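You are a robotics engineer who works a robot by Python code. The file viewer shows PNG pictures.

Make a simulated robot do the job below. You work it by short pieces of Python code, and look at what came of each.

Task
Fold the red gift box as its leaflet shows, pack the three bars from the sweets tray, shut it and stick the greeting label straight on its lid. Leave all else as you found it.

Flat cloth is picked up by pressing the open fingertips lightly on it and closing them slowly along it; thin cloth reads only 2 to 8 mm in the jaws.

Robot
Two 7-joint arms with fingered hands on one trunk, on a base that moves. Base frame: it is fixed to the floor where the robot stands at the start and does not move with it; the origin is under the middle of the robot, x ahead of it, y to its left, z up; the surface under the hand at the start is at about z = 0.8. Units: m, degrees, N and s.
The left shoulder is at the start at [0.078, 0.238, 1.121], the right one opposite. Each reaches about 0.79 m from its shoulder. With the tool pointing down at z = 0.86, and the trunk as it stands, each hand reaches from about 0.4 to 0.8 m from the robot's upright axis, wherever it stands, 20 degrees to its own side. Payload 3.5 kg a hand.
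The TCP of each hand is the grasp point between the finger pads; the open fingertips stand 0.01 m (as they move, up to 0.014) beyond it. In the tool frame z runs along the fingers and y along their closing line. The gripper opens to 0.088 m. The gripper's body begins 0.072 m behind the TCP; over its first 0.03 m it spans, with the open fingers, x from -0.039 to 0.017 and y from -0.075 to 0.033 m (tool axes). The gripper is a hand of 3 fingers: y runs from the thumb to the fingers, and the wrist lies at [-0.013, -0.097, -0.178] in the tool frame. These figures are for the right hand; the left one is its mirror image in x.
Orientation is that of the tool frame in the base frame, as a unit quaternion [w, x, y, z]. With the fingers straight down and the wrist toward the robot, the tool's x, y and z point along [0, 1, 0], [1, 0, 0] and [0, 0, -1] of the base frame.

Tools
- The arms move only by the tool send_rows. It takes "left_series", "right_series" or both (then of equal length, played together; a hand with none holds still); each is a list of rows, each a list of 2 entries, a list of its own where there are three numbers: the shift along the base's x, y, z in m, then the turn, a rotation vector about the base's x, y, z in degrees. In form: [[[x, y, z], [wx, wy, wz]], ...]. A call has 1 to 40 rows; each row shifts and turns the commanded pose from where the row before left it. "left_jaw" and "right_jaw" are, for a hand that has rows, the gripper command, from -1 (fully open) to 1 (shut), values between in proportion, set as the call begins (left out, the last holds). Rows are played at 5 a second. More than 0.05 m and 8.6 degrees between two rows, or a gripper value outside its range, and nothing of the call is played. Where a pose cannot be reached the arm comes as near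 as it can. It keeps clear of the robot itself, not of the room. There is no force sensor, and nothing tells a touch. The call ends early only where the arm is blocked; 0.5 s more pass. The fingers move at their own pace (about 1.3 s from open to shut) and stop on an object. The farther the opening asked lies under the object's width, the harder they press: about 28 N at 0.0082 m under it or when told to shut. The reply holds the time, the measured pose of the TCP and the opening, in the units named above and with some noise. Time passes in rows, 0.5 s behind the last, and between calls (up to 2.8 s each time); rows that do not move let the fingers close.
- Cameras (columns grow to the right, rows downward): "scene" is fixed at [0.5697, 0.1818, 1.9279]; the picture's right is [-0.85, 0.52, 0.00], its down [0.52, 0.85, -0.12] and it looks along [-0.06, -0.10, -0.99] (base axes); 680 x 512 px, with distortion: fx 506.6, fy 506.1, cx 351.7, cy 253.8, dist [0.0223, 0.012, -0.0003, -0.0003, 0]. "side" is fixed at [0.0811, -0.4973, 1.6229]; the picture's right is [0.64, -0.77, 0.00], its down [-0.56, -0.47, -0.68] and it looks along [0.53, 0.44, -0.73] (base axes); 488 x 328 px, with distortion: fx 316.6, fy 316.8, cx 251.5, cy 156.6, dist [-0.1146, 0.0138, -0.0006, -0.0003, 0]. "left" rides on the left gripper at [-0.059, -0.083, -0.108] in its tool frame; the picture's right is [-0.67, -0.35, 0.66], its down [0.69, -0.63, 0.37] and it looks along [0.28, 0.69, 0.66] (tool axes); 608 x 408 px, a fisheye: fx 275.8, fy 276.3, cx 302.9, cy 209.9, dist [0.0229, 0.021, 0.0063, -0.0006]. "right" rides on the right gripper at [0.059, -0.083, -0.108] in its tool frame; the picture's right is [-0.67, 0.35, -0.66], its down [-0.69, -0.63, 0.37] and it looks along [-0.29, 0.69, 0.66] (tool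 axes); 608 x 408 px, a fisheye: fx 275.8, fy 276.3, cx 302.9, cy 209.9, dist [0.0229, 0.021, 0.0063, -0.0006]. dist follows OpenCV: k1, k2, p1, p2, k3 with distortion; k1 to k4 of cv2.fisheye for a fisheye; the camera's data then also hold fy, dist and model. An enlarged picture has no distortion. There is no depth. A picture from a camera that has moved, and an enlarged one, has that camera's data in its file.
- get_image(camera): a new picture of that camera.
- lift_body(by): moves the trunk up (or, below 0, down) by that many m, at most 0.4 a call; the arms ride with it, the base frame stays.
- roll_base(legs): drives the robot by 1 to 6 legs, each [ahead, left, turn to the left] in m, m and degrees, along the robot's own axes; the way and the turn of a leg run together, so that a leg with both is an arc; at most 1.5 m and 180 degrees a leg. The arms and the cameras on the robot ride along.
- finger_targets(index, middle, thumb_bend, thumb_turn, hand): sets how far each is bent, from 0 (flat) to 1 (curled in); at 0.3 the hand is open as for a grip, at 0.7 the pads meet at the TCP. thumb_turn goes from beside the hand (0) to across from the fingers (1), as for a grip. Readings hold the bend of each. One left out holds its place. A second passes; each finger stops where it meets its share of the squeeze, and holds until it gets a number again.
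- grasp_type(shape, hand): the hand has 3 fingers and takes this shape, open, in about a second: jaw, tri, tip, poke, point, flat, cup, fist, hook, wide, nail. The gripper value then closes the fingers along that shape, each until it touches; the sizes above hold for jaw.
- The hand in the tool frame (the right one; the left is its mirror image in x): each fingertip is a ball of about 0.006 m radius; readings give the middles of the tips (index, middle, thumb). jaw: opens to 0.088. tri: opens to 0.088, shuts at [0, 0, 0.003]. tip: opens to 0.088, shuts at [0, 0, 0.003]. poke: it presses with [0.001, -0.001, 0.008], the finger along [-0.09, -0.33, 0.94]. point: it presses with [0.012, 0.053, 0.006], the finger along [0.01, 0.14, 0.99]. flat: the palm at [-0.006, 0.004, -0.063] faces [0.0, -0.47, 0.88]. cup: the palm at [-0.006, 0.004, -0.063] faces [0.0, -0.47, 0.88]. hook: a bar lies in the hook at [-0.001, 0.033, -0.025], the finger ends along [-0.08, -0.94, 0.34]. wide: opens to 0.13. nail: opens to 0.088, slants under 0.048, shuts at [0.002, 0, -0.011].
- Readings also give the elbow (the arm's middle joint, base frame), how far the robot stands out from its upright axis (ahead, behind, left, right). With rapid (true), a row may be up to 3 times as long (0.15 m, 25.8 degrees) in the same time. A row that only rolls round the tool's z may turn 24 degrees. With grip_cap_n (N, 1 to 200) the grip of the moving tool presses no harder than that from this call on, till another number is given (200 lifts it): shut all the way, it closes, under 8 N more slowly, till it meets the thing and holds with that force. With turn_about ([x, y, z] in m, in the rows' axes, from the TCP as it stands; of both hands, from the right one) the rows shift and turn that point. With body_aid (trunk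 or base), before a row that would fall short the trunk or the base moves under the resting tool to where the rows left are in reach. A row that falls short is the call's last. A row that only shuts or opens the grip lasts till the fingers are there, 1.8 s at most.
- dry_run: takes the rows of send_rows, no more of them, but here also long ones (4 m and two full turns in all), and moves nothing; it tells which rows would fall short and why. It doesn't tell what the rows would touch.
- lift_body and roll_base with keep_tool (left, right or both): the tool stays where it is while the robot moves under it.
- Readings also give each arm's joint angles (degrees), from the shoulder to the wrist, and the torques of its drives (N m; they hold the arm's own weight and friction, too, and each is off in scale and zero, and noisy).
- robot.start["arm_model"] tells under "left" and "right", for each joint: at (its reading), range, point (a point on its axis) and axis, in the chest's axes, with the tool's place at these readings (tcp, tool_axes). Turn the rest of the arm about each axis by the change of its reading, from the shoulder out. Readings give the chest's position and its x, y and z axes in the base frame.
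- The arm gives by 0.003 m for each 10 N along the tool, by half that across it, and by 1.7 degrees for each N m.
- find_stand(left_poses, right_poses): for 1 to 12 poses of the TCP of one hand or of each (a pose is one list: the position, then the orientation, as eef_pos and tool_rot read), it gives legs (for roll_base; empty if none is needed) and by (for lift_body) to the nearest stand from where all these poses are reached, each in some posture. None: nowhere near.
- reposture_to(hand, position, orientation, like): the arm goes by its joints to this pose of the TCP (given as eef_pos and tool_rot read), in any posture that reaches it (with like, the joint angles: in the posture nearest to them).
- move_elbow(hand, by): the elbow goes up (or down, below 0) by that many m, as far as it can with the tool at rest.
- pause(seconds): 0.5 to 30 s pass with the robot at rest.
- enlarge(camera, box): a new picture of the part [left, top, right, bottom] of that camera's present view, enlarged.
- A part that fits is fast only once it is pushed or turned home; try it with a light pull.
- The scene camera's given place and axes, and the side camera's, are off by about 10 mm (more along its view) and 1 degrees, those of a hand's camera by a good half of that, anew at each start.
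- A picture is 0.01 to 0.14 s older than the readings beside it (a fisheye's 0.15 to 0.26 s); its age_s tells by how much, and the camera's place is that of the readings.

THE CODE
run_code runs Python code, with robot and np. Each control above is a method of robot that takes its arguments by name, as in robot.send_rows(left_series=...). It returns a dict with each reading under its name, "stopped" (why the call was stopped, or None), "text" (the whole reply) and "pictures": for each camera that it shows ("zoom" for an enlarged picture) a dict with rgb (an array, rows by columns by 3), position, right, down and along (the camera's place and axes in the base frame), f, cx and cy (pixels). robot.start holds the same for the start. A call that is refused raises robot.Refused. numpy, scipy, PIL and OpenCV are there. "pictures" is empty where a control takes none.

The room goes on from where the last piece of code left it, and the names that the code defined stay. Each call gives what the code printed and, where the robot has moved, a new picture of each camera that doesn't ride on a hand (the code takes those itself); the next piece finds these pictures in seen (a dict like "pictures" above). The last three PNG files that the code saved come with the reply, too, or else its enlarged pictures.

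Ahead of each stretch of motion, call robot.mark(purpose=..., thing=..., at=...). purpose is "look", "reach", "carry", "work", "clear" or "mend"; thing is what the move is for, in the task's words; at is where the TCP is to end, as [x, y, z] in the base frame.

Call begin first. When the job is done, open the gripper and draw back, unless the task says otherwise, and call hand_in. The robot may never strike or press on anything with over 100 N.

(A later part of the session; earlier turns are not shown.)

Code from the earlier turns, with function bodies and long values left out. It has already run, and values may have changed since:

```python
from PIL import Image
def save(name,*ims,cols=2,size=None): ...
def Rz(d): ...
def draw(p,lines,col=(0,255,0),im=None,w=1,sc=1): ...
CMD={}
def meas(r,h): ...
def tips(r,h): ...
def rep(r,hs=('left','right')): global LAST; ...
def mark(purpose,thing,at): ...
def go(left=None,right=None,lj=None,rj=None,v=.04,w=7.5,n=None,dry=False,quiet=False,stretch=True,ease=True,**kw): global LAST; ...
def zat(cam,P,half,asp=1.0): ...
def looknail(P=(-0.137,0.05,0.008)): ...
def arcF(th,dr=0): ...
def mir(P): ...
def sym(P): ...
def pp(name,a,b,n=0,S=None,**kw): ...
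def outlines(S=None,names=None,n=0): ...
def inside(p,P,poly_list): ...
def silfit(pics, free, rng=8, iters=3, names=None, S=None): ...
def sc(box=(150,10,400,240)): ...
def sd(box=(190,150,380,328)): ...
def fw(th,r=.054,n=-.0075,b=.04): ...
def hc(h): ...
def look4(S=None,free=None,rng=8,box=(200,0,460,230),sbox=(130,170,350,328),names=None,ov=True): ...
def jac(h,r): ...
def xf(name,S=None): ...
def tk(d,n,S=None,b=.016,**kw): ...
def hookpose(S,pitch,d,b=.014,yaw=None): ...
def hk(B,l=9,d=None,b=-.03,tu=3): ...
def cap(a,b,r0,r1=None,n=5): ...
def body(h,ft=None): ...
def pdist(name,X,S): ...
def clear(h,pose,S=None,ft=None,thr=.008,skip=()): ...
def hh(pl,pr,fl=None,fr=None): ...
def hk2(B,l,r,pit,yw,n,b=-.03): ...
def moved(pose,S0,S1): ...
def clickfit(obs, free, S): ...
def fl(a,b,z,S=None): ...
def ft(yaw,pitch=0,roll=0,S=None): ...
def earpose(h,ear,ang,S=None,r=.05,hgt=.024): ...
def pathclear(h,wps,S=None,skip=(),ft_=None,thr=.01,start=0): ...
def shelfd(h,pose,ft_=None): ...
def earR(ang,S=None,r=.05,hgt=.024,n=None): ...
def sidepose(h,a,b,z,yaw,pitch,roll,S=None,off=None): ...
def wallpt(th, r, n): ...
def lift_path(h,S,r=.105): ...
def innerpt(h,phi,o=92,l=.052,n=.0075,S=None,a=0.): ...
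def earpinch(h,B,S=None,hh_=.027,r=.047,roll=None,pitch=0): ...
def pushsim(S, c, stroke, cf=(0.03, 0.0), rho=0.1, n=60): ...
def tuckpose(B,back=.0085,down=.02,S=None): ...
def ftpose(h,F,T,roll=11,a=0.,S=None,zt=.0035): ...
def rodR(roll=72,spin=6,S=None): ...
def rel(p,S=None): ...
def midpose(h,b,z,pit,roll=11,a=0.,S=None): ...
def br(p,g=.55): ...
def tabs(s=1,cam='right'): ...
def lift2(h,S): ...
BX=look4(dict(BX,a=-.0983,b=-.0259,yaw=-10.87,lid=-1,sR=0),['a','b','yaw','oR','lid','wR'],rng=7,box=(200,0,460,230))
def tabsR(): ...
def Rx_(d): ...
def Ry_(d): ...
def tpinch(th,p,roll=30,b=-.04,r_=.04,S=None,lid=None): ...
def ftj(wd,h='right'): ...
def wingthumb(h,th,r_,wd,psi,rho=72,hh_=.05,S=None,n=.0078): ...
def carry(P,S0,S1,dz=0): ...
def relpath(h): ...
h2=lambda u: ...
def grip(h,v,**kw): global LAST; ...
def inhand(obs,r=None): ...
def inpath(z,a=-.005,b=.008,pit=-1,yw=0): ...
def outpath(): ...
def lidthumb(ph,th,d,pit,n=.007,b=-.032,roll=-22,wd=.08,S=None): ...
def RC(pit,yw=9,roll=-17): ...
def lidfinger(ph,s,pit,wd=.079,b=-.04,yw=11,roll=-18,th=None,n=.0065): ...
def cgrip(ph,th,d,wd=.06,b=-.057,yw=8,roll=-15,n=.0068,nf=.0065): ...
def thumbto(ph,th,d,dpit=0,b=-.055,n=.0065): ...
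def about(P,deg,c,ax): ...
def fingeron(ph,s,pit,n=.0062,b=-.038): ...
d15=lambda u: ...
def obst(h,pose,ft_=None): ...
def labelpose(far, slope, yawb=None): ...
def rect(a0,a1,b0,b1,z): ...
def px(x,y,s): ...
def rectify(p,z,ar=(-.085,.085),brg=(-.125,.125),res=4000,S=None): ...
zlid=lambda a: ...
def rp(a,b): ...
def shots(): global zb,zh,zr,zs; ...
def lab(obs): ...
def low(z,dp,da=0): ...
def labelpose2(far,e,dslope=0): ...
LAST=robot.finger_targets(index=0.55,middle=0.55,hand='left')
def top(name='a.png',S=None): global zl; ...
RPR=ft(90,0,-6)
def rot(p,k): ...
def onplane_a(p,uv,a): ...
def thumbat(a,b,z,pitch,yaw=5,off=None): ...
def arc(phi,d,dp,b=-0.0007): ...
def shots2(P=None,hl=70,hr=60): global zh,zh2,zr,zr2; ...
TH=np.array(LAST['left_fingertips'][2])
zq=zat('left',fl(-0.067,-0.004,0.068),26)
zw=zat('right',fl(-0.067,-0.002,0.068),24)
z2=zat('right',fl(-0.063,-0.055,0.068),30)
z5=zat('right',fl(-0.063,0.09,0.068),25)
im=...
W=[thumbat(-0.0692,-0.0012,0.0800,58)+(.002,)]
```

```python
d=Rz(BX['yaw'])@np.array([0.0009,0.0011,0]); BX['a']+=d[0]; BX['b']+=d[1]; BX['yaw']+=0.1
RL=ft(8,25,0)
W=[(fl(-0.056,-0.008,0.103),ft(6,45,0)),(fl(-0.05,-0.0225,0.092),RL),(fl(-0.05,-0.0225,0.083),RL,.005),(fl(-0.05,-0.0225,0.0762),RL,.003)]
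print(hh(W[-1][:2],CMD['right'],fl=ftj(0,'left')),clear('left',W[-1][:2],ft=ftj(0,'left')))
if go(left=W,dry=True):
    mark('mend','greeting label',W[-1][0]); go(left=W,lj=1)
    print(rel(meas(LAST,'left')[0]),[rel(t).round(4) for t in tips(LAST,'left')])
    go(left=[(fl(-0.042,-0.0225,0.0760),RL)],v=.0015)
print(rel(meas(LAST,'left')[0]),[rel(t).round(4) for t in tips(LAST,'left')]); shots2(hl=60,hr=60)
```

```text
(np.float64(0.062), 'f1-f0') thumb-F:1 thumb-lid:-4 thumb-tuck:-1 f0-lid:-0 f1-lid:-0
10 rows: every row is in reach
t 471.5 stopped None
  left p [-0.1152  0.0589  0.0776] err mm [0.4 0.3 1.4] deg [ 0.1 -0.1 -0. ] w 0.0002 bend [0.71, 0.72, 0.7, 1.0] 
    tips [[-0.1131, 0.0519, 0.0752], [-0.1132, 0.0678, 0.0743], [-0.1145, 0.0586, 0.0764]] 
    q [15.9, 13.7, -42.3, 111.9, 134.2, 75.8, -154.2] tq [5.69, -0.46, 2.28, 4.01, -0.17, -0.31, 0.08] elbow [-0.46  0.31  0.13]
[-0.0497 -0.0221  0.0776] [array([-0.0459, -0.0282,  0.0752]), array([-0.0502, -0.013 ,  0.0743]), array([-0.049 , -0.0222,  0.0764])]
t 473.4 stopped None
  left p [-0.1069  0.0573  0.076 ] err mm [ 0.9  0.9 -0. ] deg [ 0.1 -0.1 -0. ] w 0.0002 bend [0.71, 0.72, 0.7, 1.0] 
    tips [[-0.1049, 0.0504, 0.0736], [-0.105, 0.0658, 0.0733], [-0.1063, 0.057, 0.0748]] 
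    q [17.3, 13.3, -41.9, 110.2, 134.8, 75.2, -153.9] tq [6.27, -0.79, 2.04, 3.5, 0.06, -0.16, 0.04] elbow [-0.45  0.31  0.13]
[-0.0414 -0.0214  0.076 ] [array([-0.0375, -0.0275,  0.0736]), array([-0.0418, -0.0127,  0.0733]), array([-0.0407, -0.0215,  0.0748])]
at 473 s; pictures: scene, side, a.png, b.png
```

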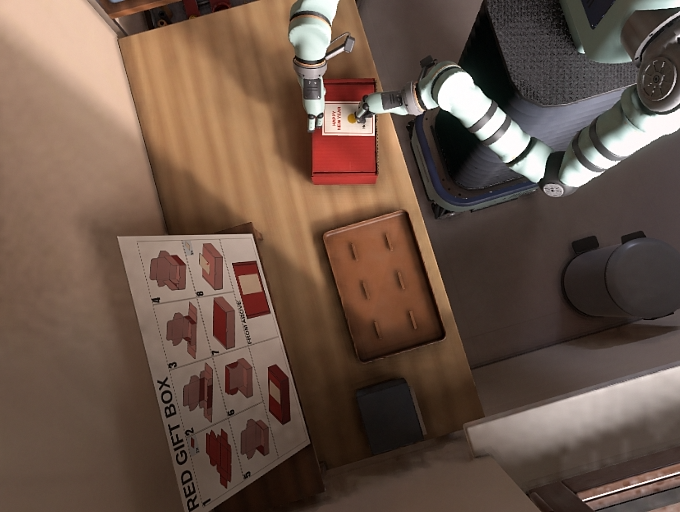

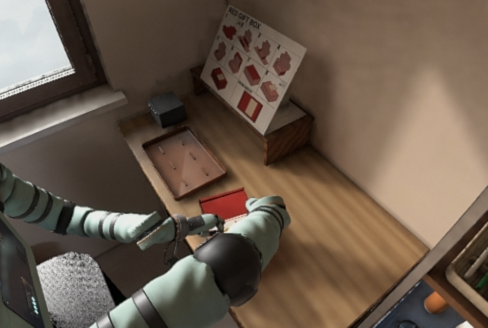

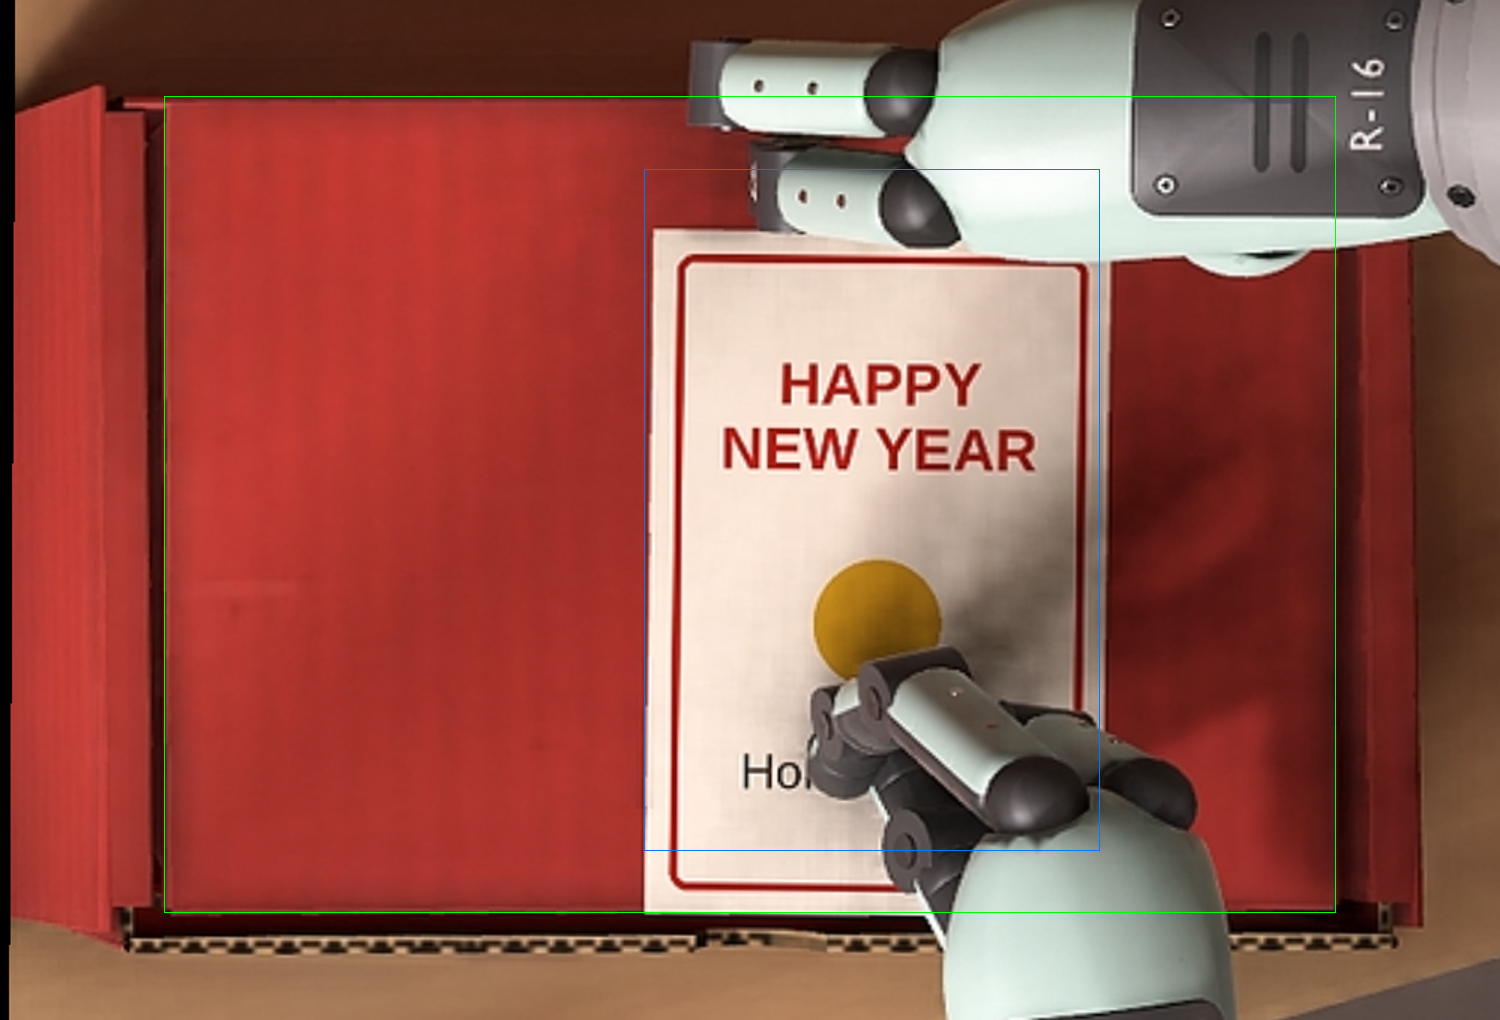

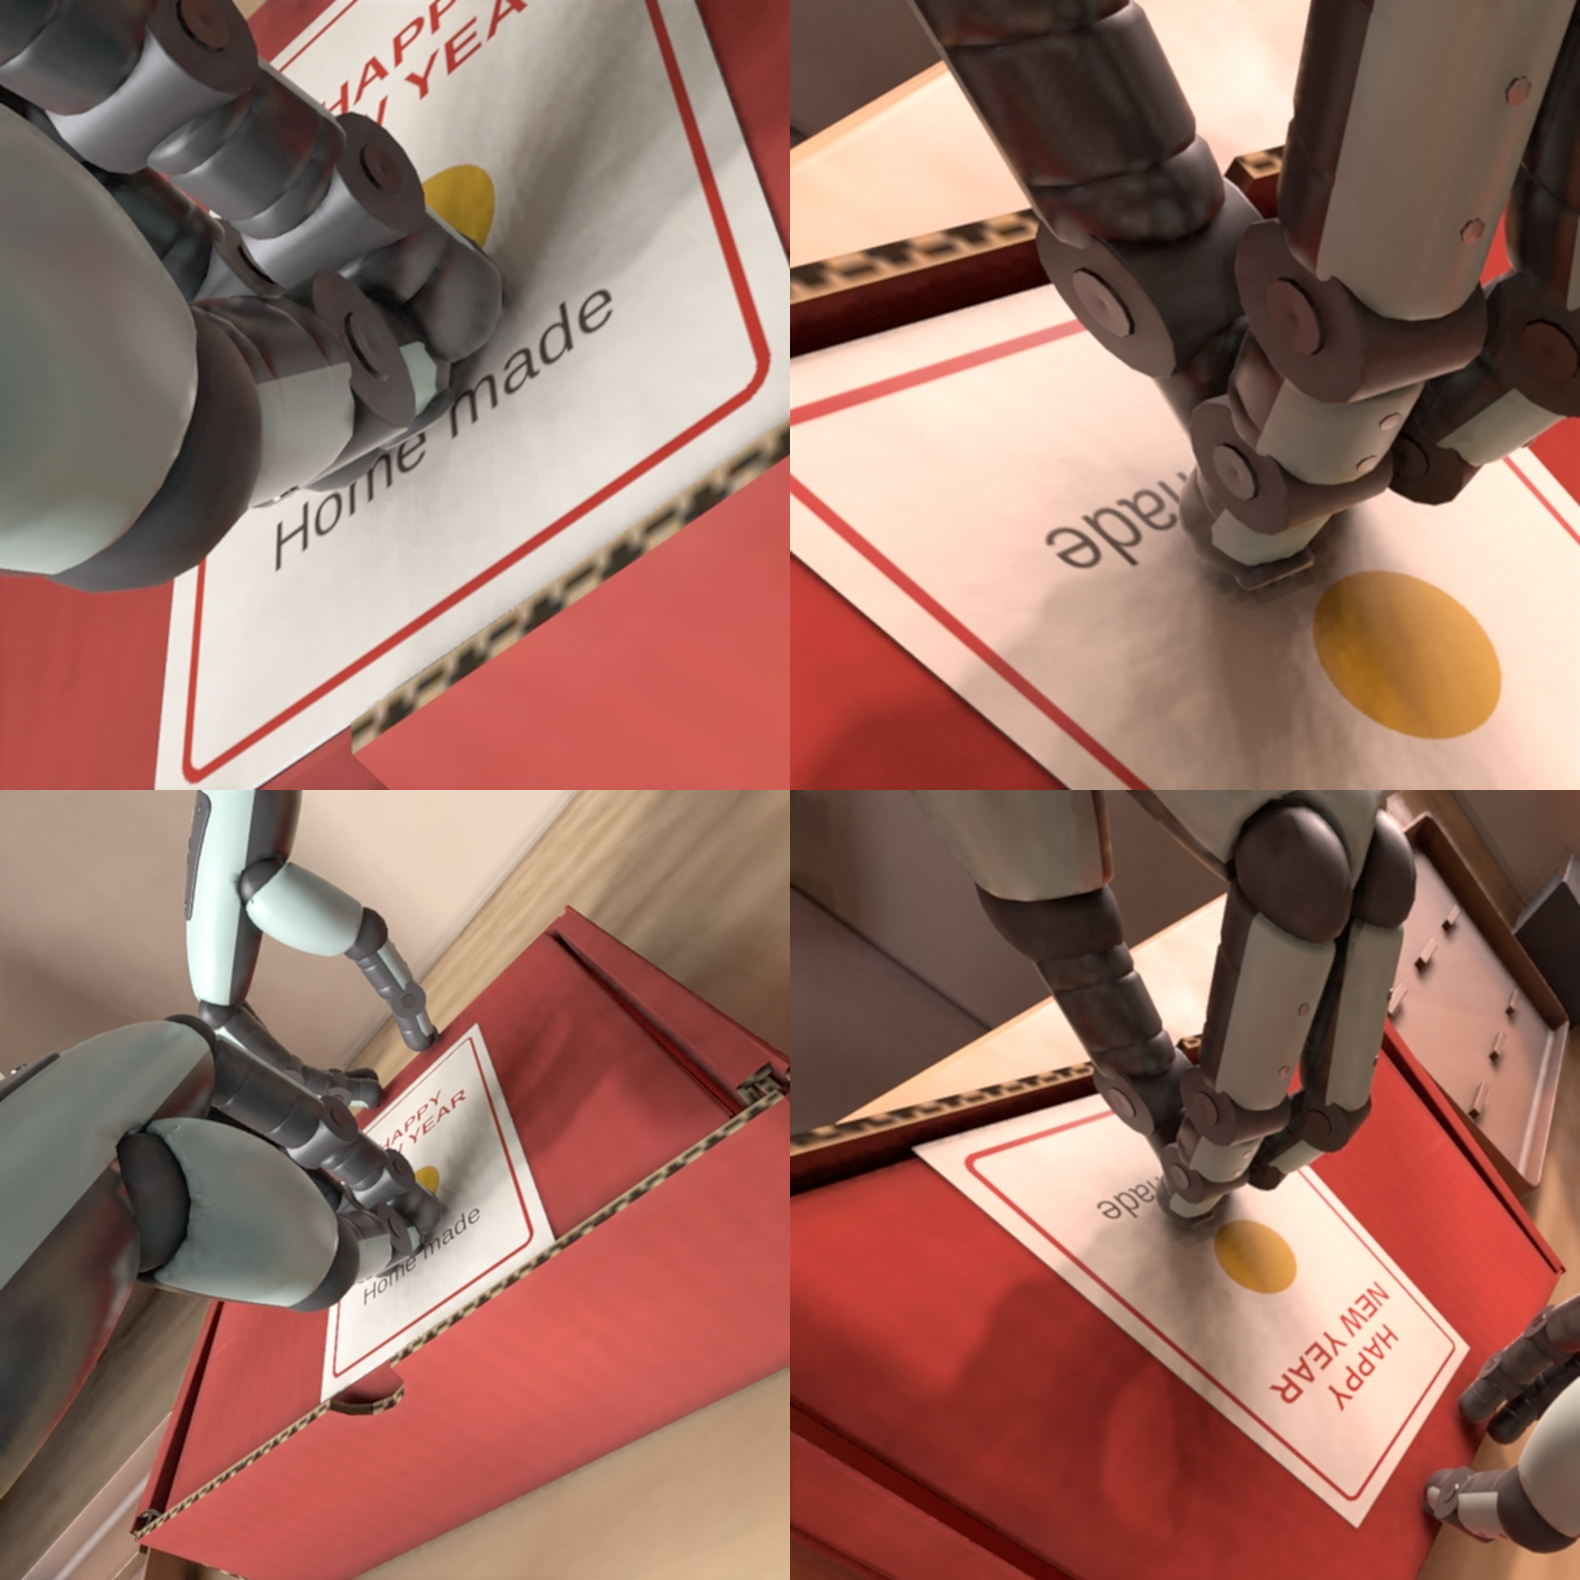

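```python
mark('work','greeting label',fl(-0.026,-0.0225,0.0700))
go(left=[(fl(-0.0415,-0.0225,0.0700),RL)],right=[(fl(0.0605,-0.0215,0.0745),RPR)],v=.003,lj=1,grip_cap_n=200)
go(left=[(fl(-0.026,-0.0225,0.0702),RL)],v=.0025)
rep(LAST,['right'])
print(rel(meas(LAST,'left')[0]),[rel(t).round(4) for t in tips(LAST,'left')]); shots2(hl=60,hr=60)
```

```text
t 474.7 stopped None
  left p [-0.1067  0.0577  0.0764] err mm [0.7 1.4 6.4] deg [ 0.2 -0.6 -0.2] w 0.0002 bend [0.73, 0.72, 0.75, 1.0] 
    tips [[-0.1098, 0.0534, 0.0744], [-0.105, 0.0675, 0.0757], [-0.1001, 0.0572, 0.0813]] 
    q [17.2, 13.4, -42.0, 109.7, 134.7, 74.4, -153.3] tq [0.41, 0.6, -0.52, -0.21, 1.62, 1.46, 0.0] elbow [-0.45  0.31  0.13]
  right p [-0.0082  0.0274  0.0805] err mm [ 0.7 -2.1  6. ] deg [-0.1  0.1 -0.3] w 0.0283 bend [0.6, 0.58, 0.56, 1.0] 
    tips [[-0.007, 0.0463, 0.0772], [0.006, 0.0436, 0.0788], [-0.0139, 0.0073, 0.0793]] 
    q [101.7, 18.3, -134.6, 62.4, 10.7, 21.6, 86.2] tq [6.54, -0.97, 0.74, 1.07, -0.43, -0.19, -0.14] elbow [-0.22 -0.19  0.45]
t 476.8 stopped None
  left p [-0.0941  0.053   0.0773] err mm [-1.7  1.   7.1] deg [-0.1 -0.2 -0.2] w 0.0002 bend [0.74, 0.75, 0.75, 1.0] 
    tips [[-0.1004, 0.0501, 0.0762], [-0.0988, 0.0632, 0.0764], [-0.088, 0.0543, 0.0835]] 
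    q [20.3, 13.7, -42.3, 107.0, 136.4, 74.4, -151.7] tq [3.71, 0.89, 1.51, -0.49, 0.72, 0.66, -0.09] elbow [-0.43  0.31  0.13]
t 476.8 stopped None
  right p [-0.0085  0.029   0.0824] err mm [ 0.4 -0.5  7.9] deg [ 0.6 -0.3 -0.4] w 0.0234 bend [0.58, 0.58, 0.59, 1.0] 
    tips [[-0.0074, 0.0478, 0.0779], [0.0057, 0.0451, 0.081], [-0.0139, 0.0108, 0.0797]] 
    q [101.4, 18.7, -133.9, 62.5, 10.7, 21.2, 85.7] tq [5.3, -1.48, 0.74, 2.02, -0.5, 0.47, -0.14] elbow [-0.22 -0.19  0.45]
[-0.0279 -0.022   0.0773] [array([-0.0331, -0.0266,  0.0762]), array([-0.0351, -0.0135,  0.0764]), array([-0.0223, -0.0191,  0.0835])]
at 477 s; pictures: scene, side, a.png, b.png
```

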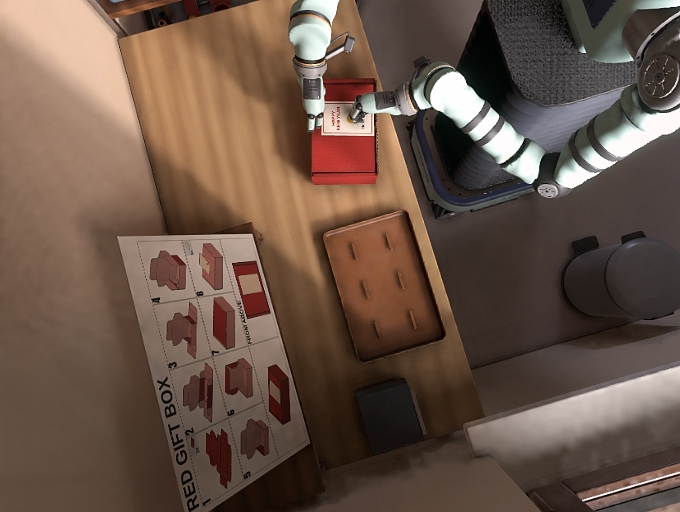

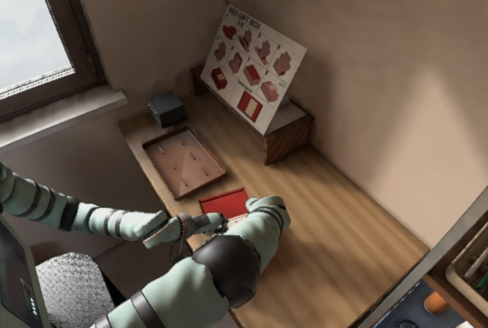

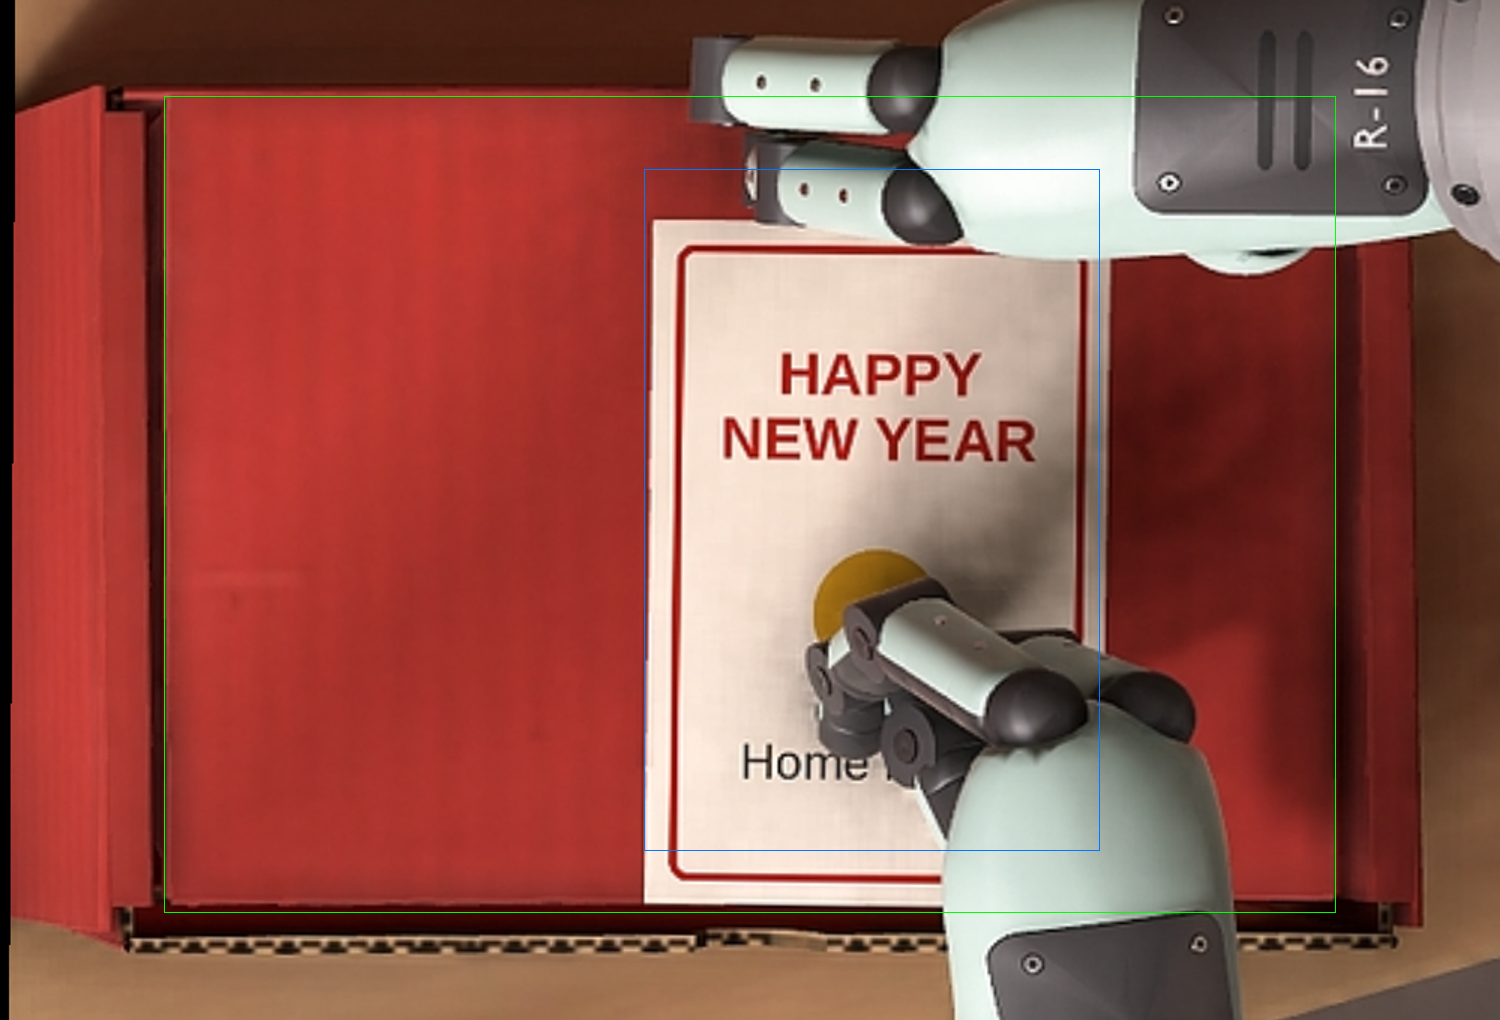

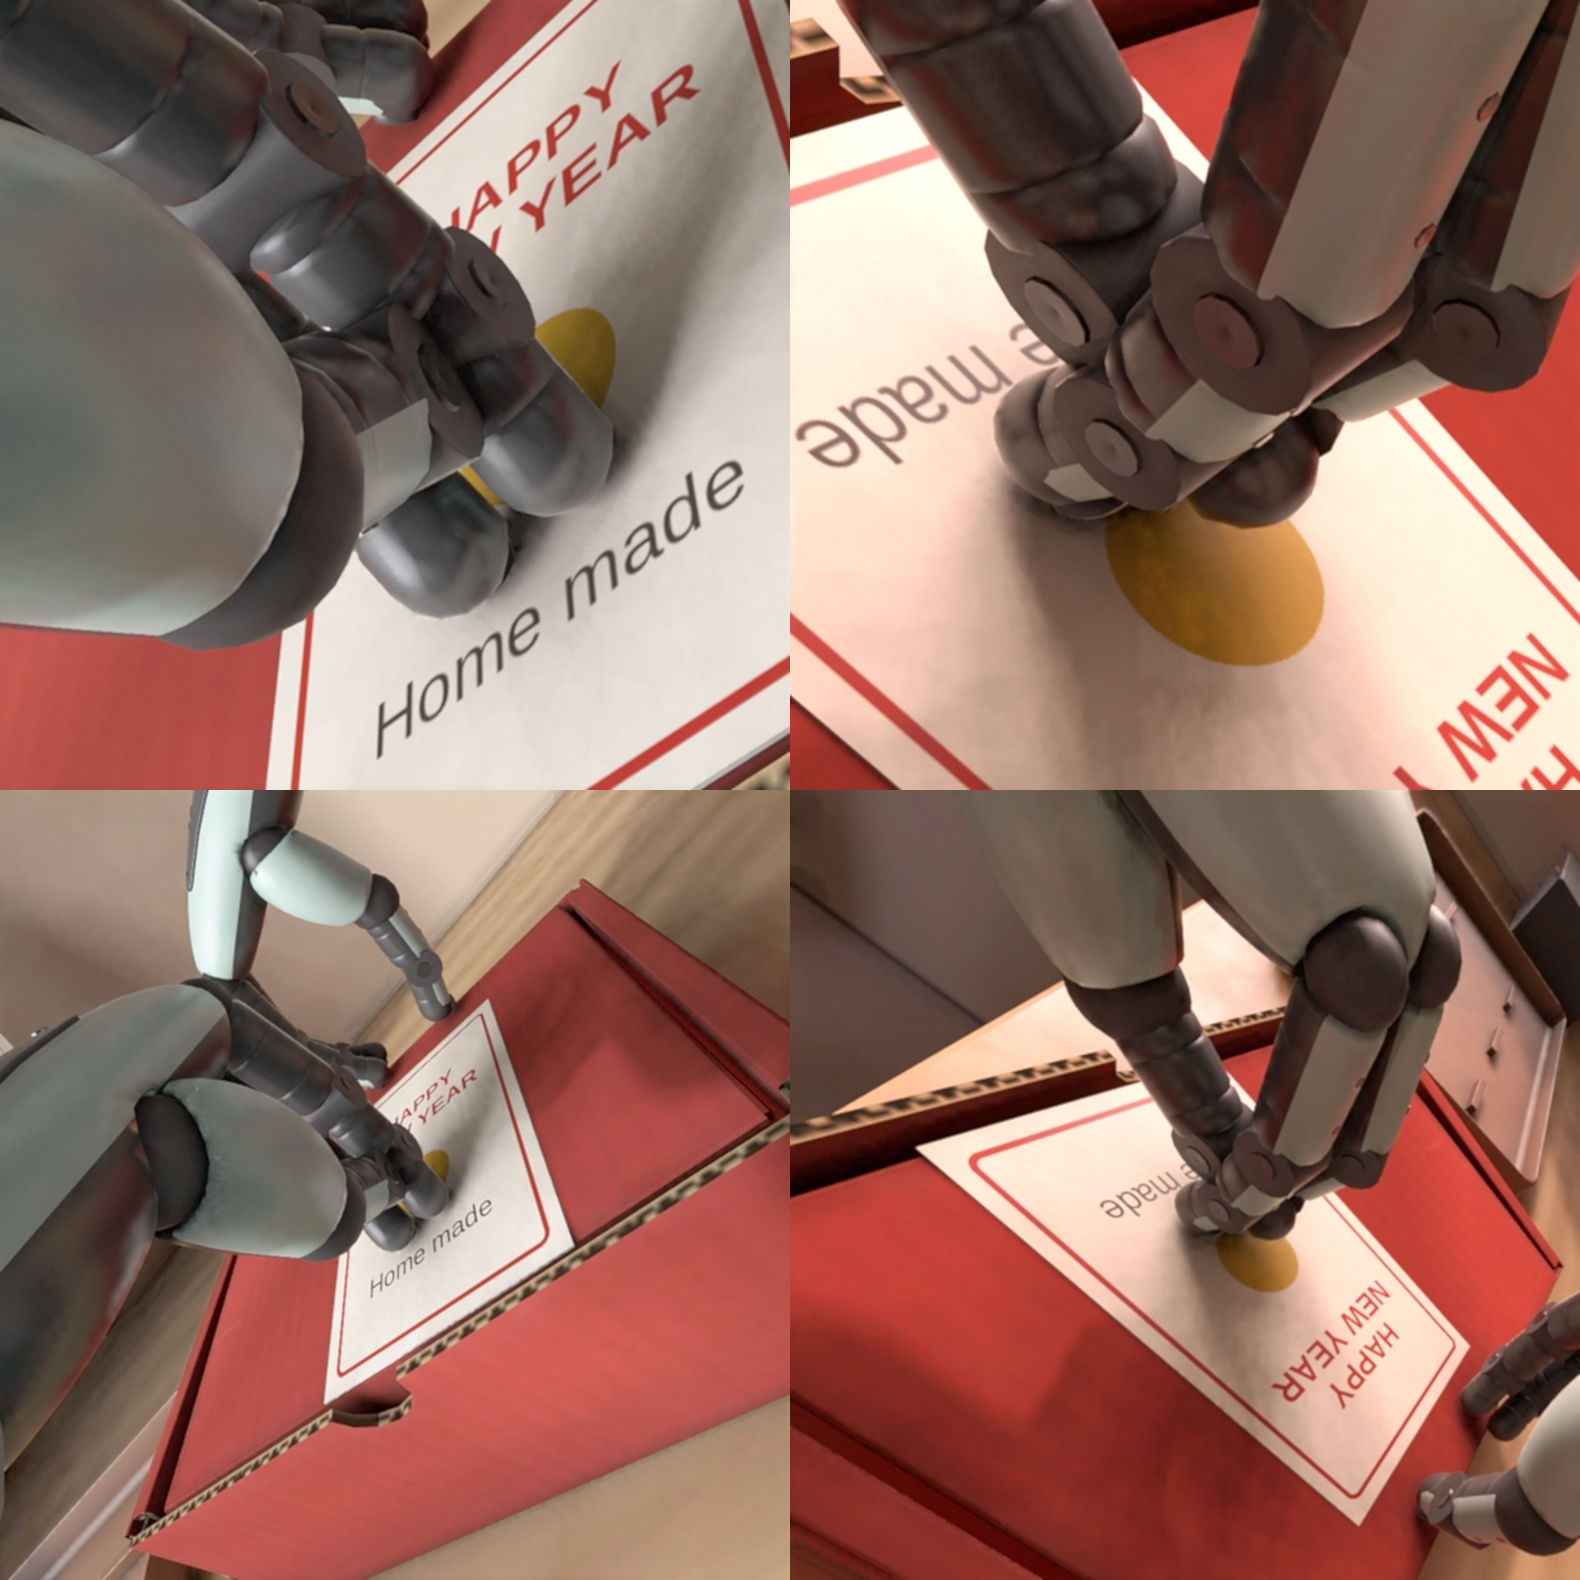

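```python
RL=ft(8,25,0); RPR=ft(90,0,-6); BC=-0.0213
zp=lambda a,press:0.0787+0.028*a-press
PS=(fl(-0.02,0.073,0.0765),RL)
WL=[(fl(-0.02,0.01,0.096),RL),(fl(-0.02,0.071,0.094),RL),(fl(-0.02,0.073,0.085),RL,.008),PS+(.004,)]
WR=[(fl(0.044,BC,0.088),RPR),(fl(0.043,BC,0.083),RPR)]
print([hh(PS,(fl(a,BC,0.076),RPR),fl=ftj(0.009,'left'),fr=ftj(0.05)) for a in (0.04,0,-0.02,-0.058)])
if go(left=WL,right=WR+[(fl(-0.058,BC,zp(-0.058,.0035)),RPR)],dry=True):
    mark('reach','red gift box',PS[0])
    go(left=[(fl(-0.028,-0.0215,0.09),RL)],right=[(fl(0.059,-0.0215,0.088),RPR)],v=.01,quiet=True)
    go(left=WL,right=WR,lj=0.8,rj=1-2*0.05/0.088)
    mark('work','greeting label',fl(-0.058,BC,zp(-0.058,.0035)))
    go(right=[(fl(0.043,BC,zp(0.043,.004)),RPR,.003),(fl(-0.058,BC,zp(-0.058,.004)),RPR,.008)])
    rep(LAST,['left'])
print(rel(meas(LAST,'right')[0]),[rel(t).round(4) for t in tips(LAST,'right')]); shots2(P=fl(-0.06,-0.02,0.07),hl=90,hr=90)
```

```text
[(np.float64(0.034), 'f0-f0'), (np.float64(0.027), 'f0-f1'), (np.float64(0.028), 'f0-f1'), (np.float64(0.024), 'thumb-f0')]
7 rows: every row is in reach
t 480.5 stopped None
  left p [-0.0588  0.1415  0.076 ] err mm [ 1.9 -0.8 -0.5] deg [-0.  -0.1  0.1] w 0.0044 bend [0.74, 0.75, 0.78, 1.0] 
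    tips [[-0.0618, 0.138, 0.0762], [-0.0604, 0.1505, 0.0782], [-0.0529, 0.1419, 0.083]] 
    q [21.3, 28.1, -37.2, 109.1, 151.3, 66.5, -148.3] tq [8.45, 1.73, 3.67, 4.26, -0.32, -0.34, 0.03] elbow [-0.42  0.38  0.16]
  right p [-0.0239  0.033   0.0814] err mm [ 1.8 -1.4 -1.6] deg [-0.   0.2 -0.3] w 0.0483 bend [0.47, 0.47, 0.48, 1.0] 
    tips [[-0.0198, 0.0637, 0.0767], [-0.0061, 0.0603, 0.0799], [-0.0321, 0.0034, 0.0787]] 
    q [103.8, 19.9, -133.4, 69.6, 12.2, 16.0, 87.3] tq [13.12, 3.5, 3.5, -1.79, -0.03, -0.01, -0.15] elbow [-0.22 -0.19  0.46]
t 484.2 stopped None
  right p [-0.122   0.0621  0.077 ] err mm [0.9 0.1 3.9] deg [ 0.3  0.  -0.5] w 0.049 bend [0.48, 0.47, 0.48, 0.99] 
    tips [[-0.1192, 0.0925, 0.0735], [-0.104, 0.0893, 0.0757], [-0.1321, 0.0311, 0.0747]] 
    q [105.9, 23.1, -127.3, 93.5, 19.0, -8.5, 91.5] tq [5.45, -0.47, 1.31, 2.91, -0.1, 0.6, -0.23] elbow [-0.22 -0.2   0.48]
t 484.2 stopped None
  left p [-0.059   0.1412  0.0762] err mm [ 1.6 -1.1 -0.3] deg [-0.  -0.1  0.1] w 0.0044 bend [0.74, 0.74, 0.78, 1.0] 
    tips [[-0.0621, 0.1377, 0.0764], [-0.0607, 0.1502, 0.0784], [-0.0532, 0.1416, 0.0832]] 
    q [21.4, 28.1, -37.2, 108.9, 151.4, 66.4, -148.3] tq [7.86, 2.28, 3.78, 4.49, -0.28, -0.36, 0.03] elbow [-0.42  0.38  0.16]
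[-0.0572 -0.0209  0.077 ] [array([-0.0628,  0.0091,  0.0735]), array([-0.0473,  0.0102,  0.0757]), array([-0.0584, -0.0534,  0.0747])]
at 484 s; pictures: scene, side, a.png, b.png
```

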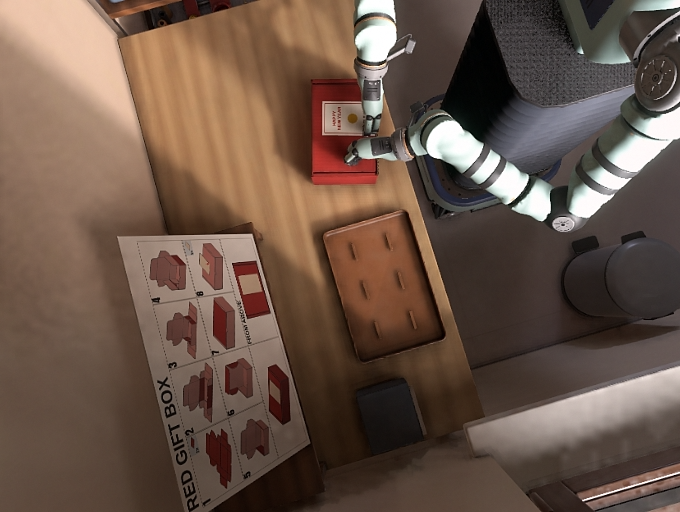

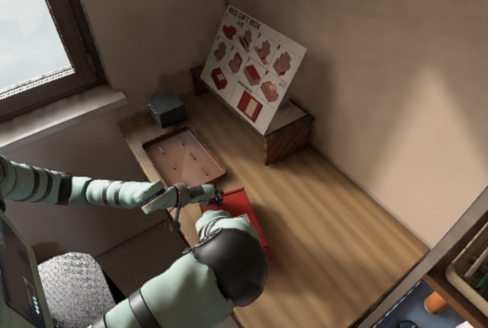

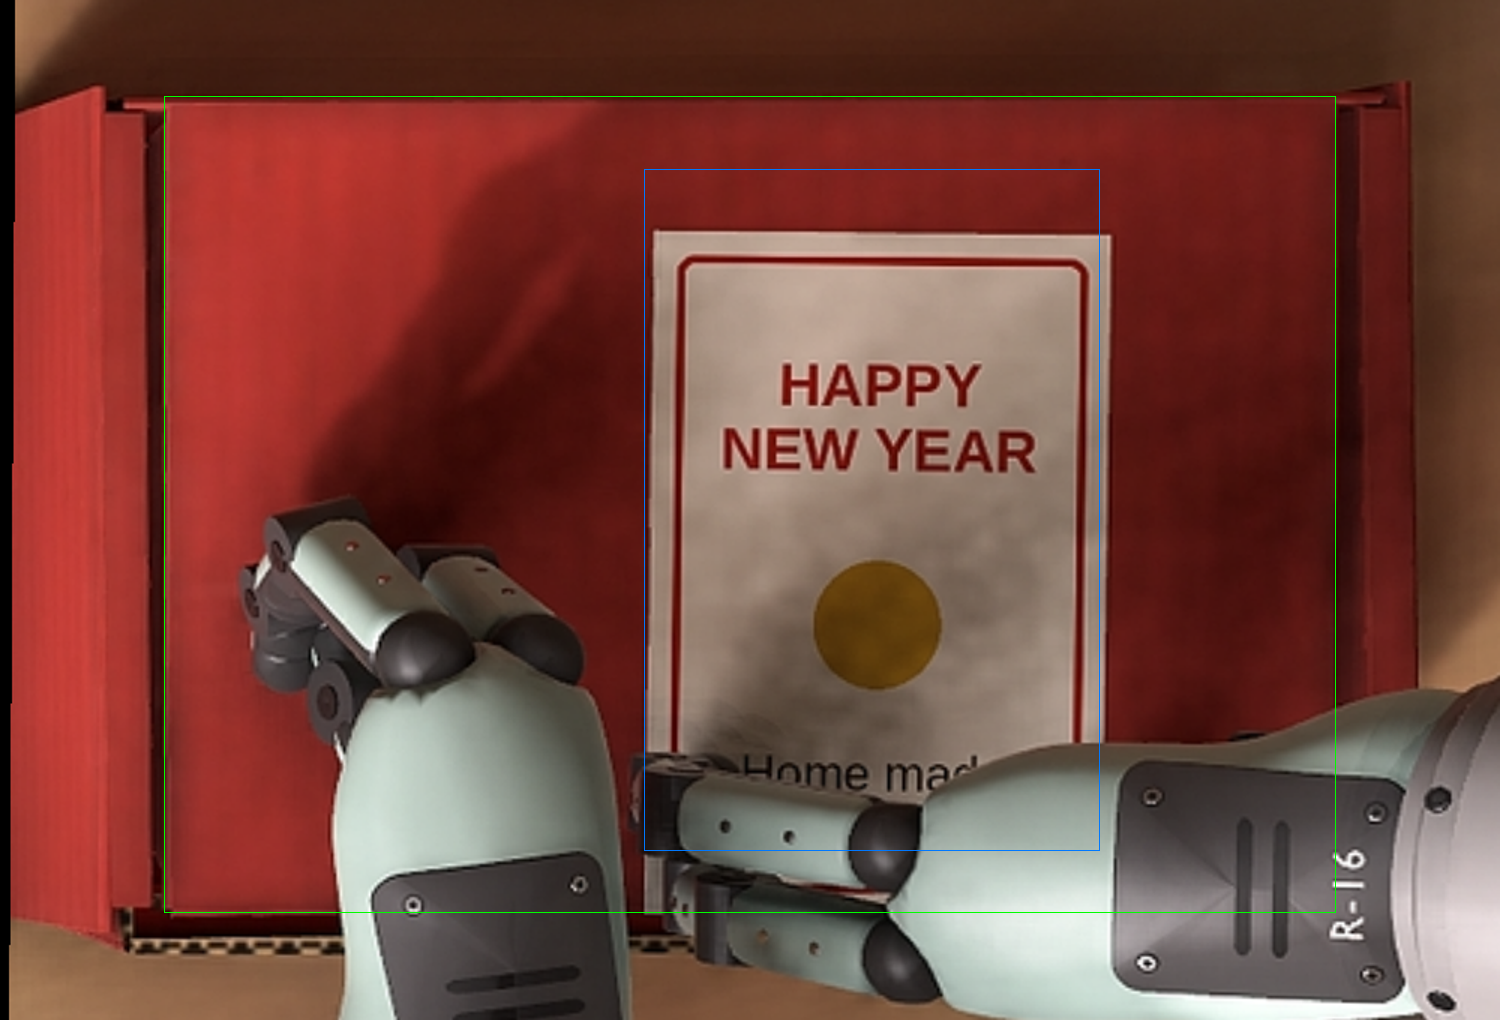

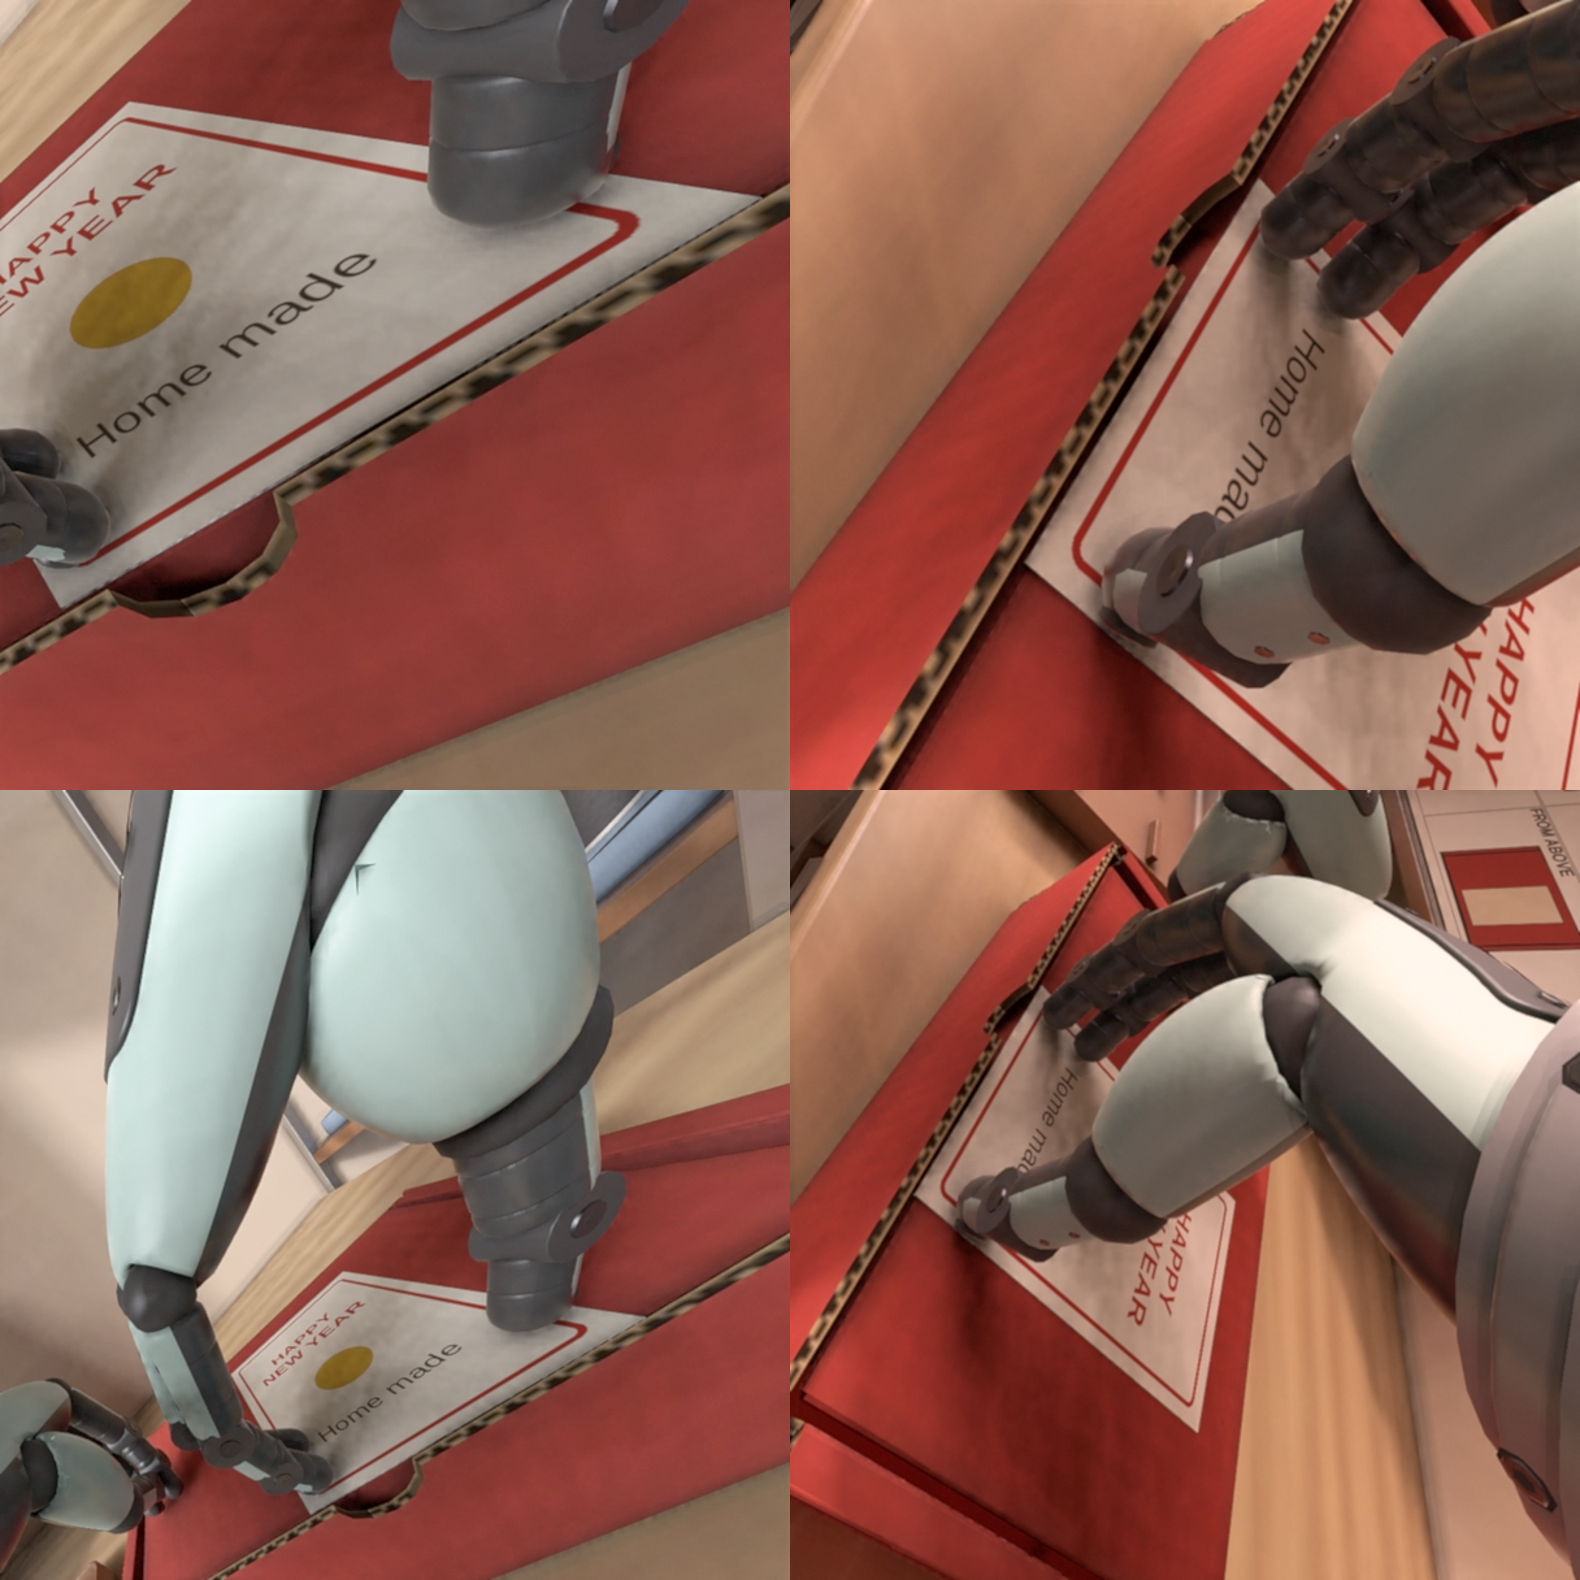

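```python
PK=(fl(-0.10,0.135,0.19),ft(0,40,0))
WL=[(fl(-0.028,0.078,0.11),RL),PK]
WR=[(fl(-0.0575,BC,zp(-0.058,.004)),RPR)]
print(PK[0],obst('left',PK)); ok=go(left=WL,dry=True)
if ok:
    mark('work','greeting label',fl(0.041,BC,zp(0.041,.004)))
    go(left=[(fl(-0.022,0.074,0.098),RL)],right=WR,rj=1-2*0.012/0.088,n=3,quiet=True)
    go(left=WL,right=[(fl(0.041,BC,zp(0.041,.004)),RPR,.008)],lj=-1,grip_cap_n=200)
print(rel(meas(LAST,'right')[0]),[rel(t).round(4) for t in tips(LAST,'right')]); top()
```

```text
[-0.1208  0.2238  0.19  ] {}
5 rows: every row is in reach
t 489.3 stopped None
  left p [-0.1211  0.223   0.1885] err mm [-0.4 -0.7 -1.5] deg [-0.2 -0.2  0.1] w 0.0869 bend [0.31, 0.3, 0.33, 0.97] 
    tips [[-0.0852, 0.2086, 0.2169], [-0.0805, 0.2228, 0.2187], [-0.157, 0.2329, 0.1558]] 
    q [11.1, 58.4, -30.5, 134.0, 155.4, 51.3, -127.9] tq [5.31, 6.93, 4.86, 3.29, -0.26, -0.32, 0.07] elbow [-0.48  0.51  0.24]
  right p [-0.0313  0.0374  0.0806] err mm [-3.6  2.4  4.8] deg [ 0.3  0.5 -0.3] w 0.0123 bend [0.66, 0.65, 0.64, 1.0] 
    tips [[-0.0321, 0.0499, 0.0781], [-0.0192, 0.0463, 0.0781], [-0.0347, 0.0247, 0.0788]] 
    q [103.6, 19.4, -133.6, 69.6, 13.9, 16.0, 86.0] tq [7.18, 4.06, -0.81, -2.07, -0.79, -1.57, -0.5] elbow [-0.22 -0.19  0.46]
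[ 0.0369 -0.02    0.0806] [array([ 0.0326, -0.0082,  0.0781]), array([ 0.0461, -0.0081,  0.0781]), array([ 0.0371, -0.0331,  0.0788])]
at 489 s; pictures: scene, side, a.png
```

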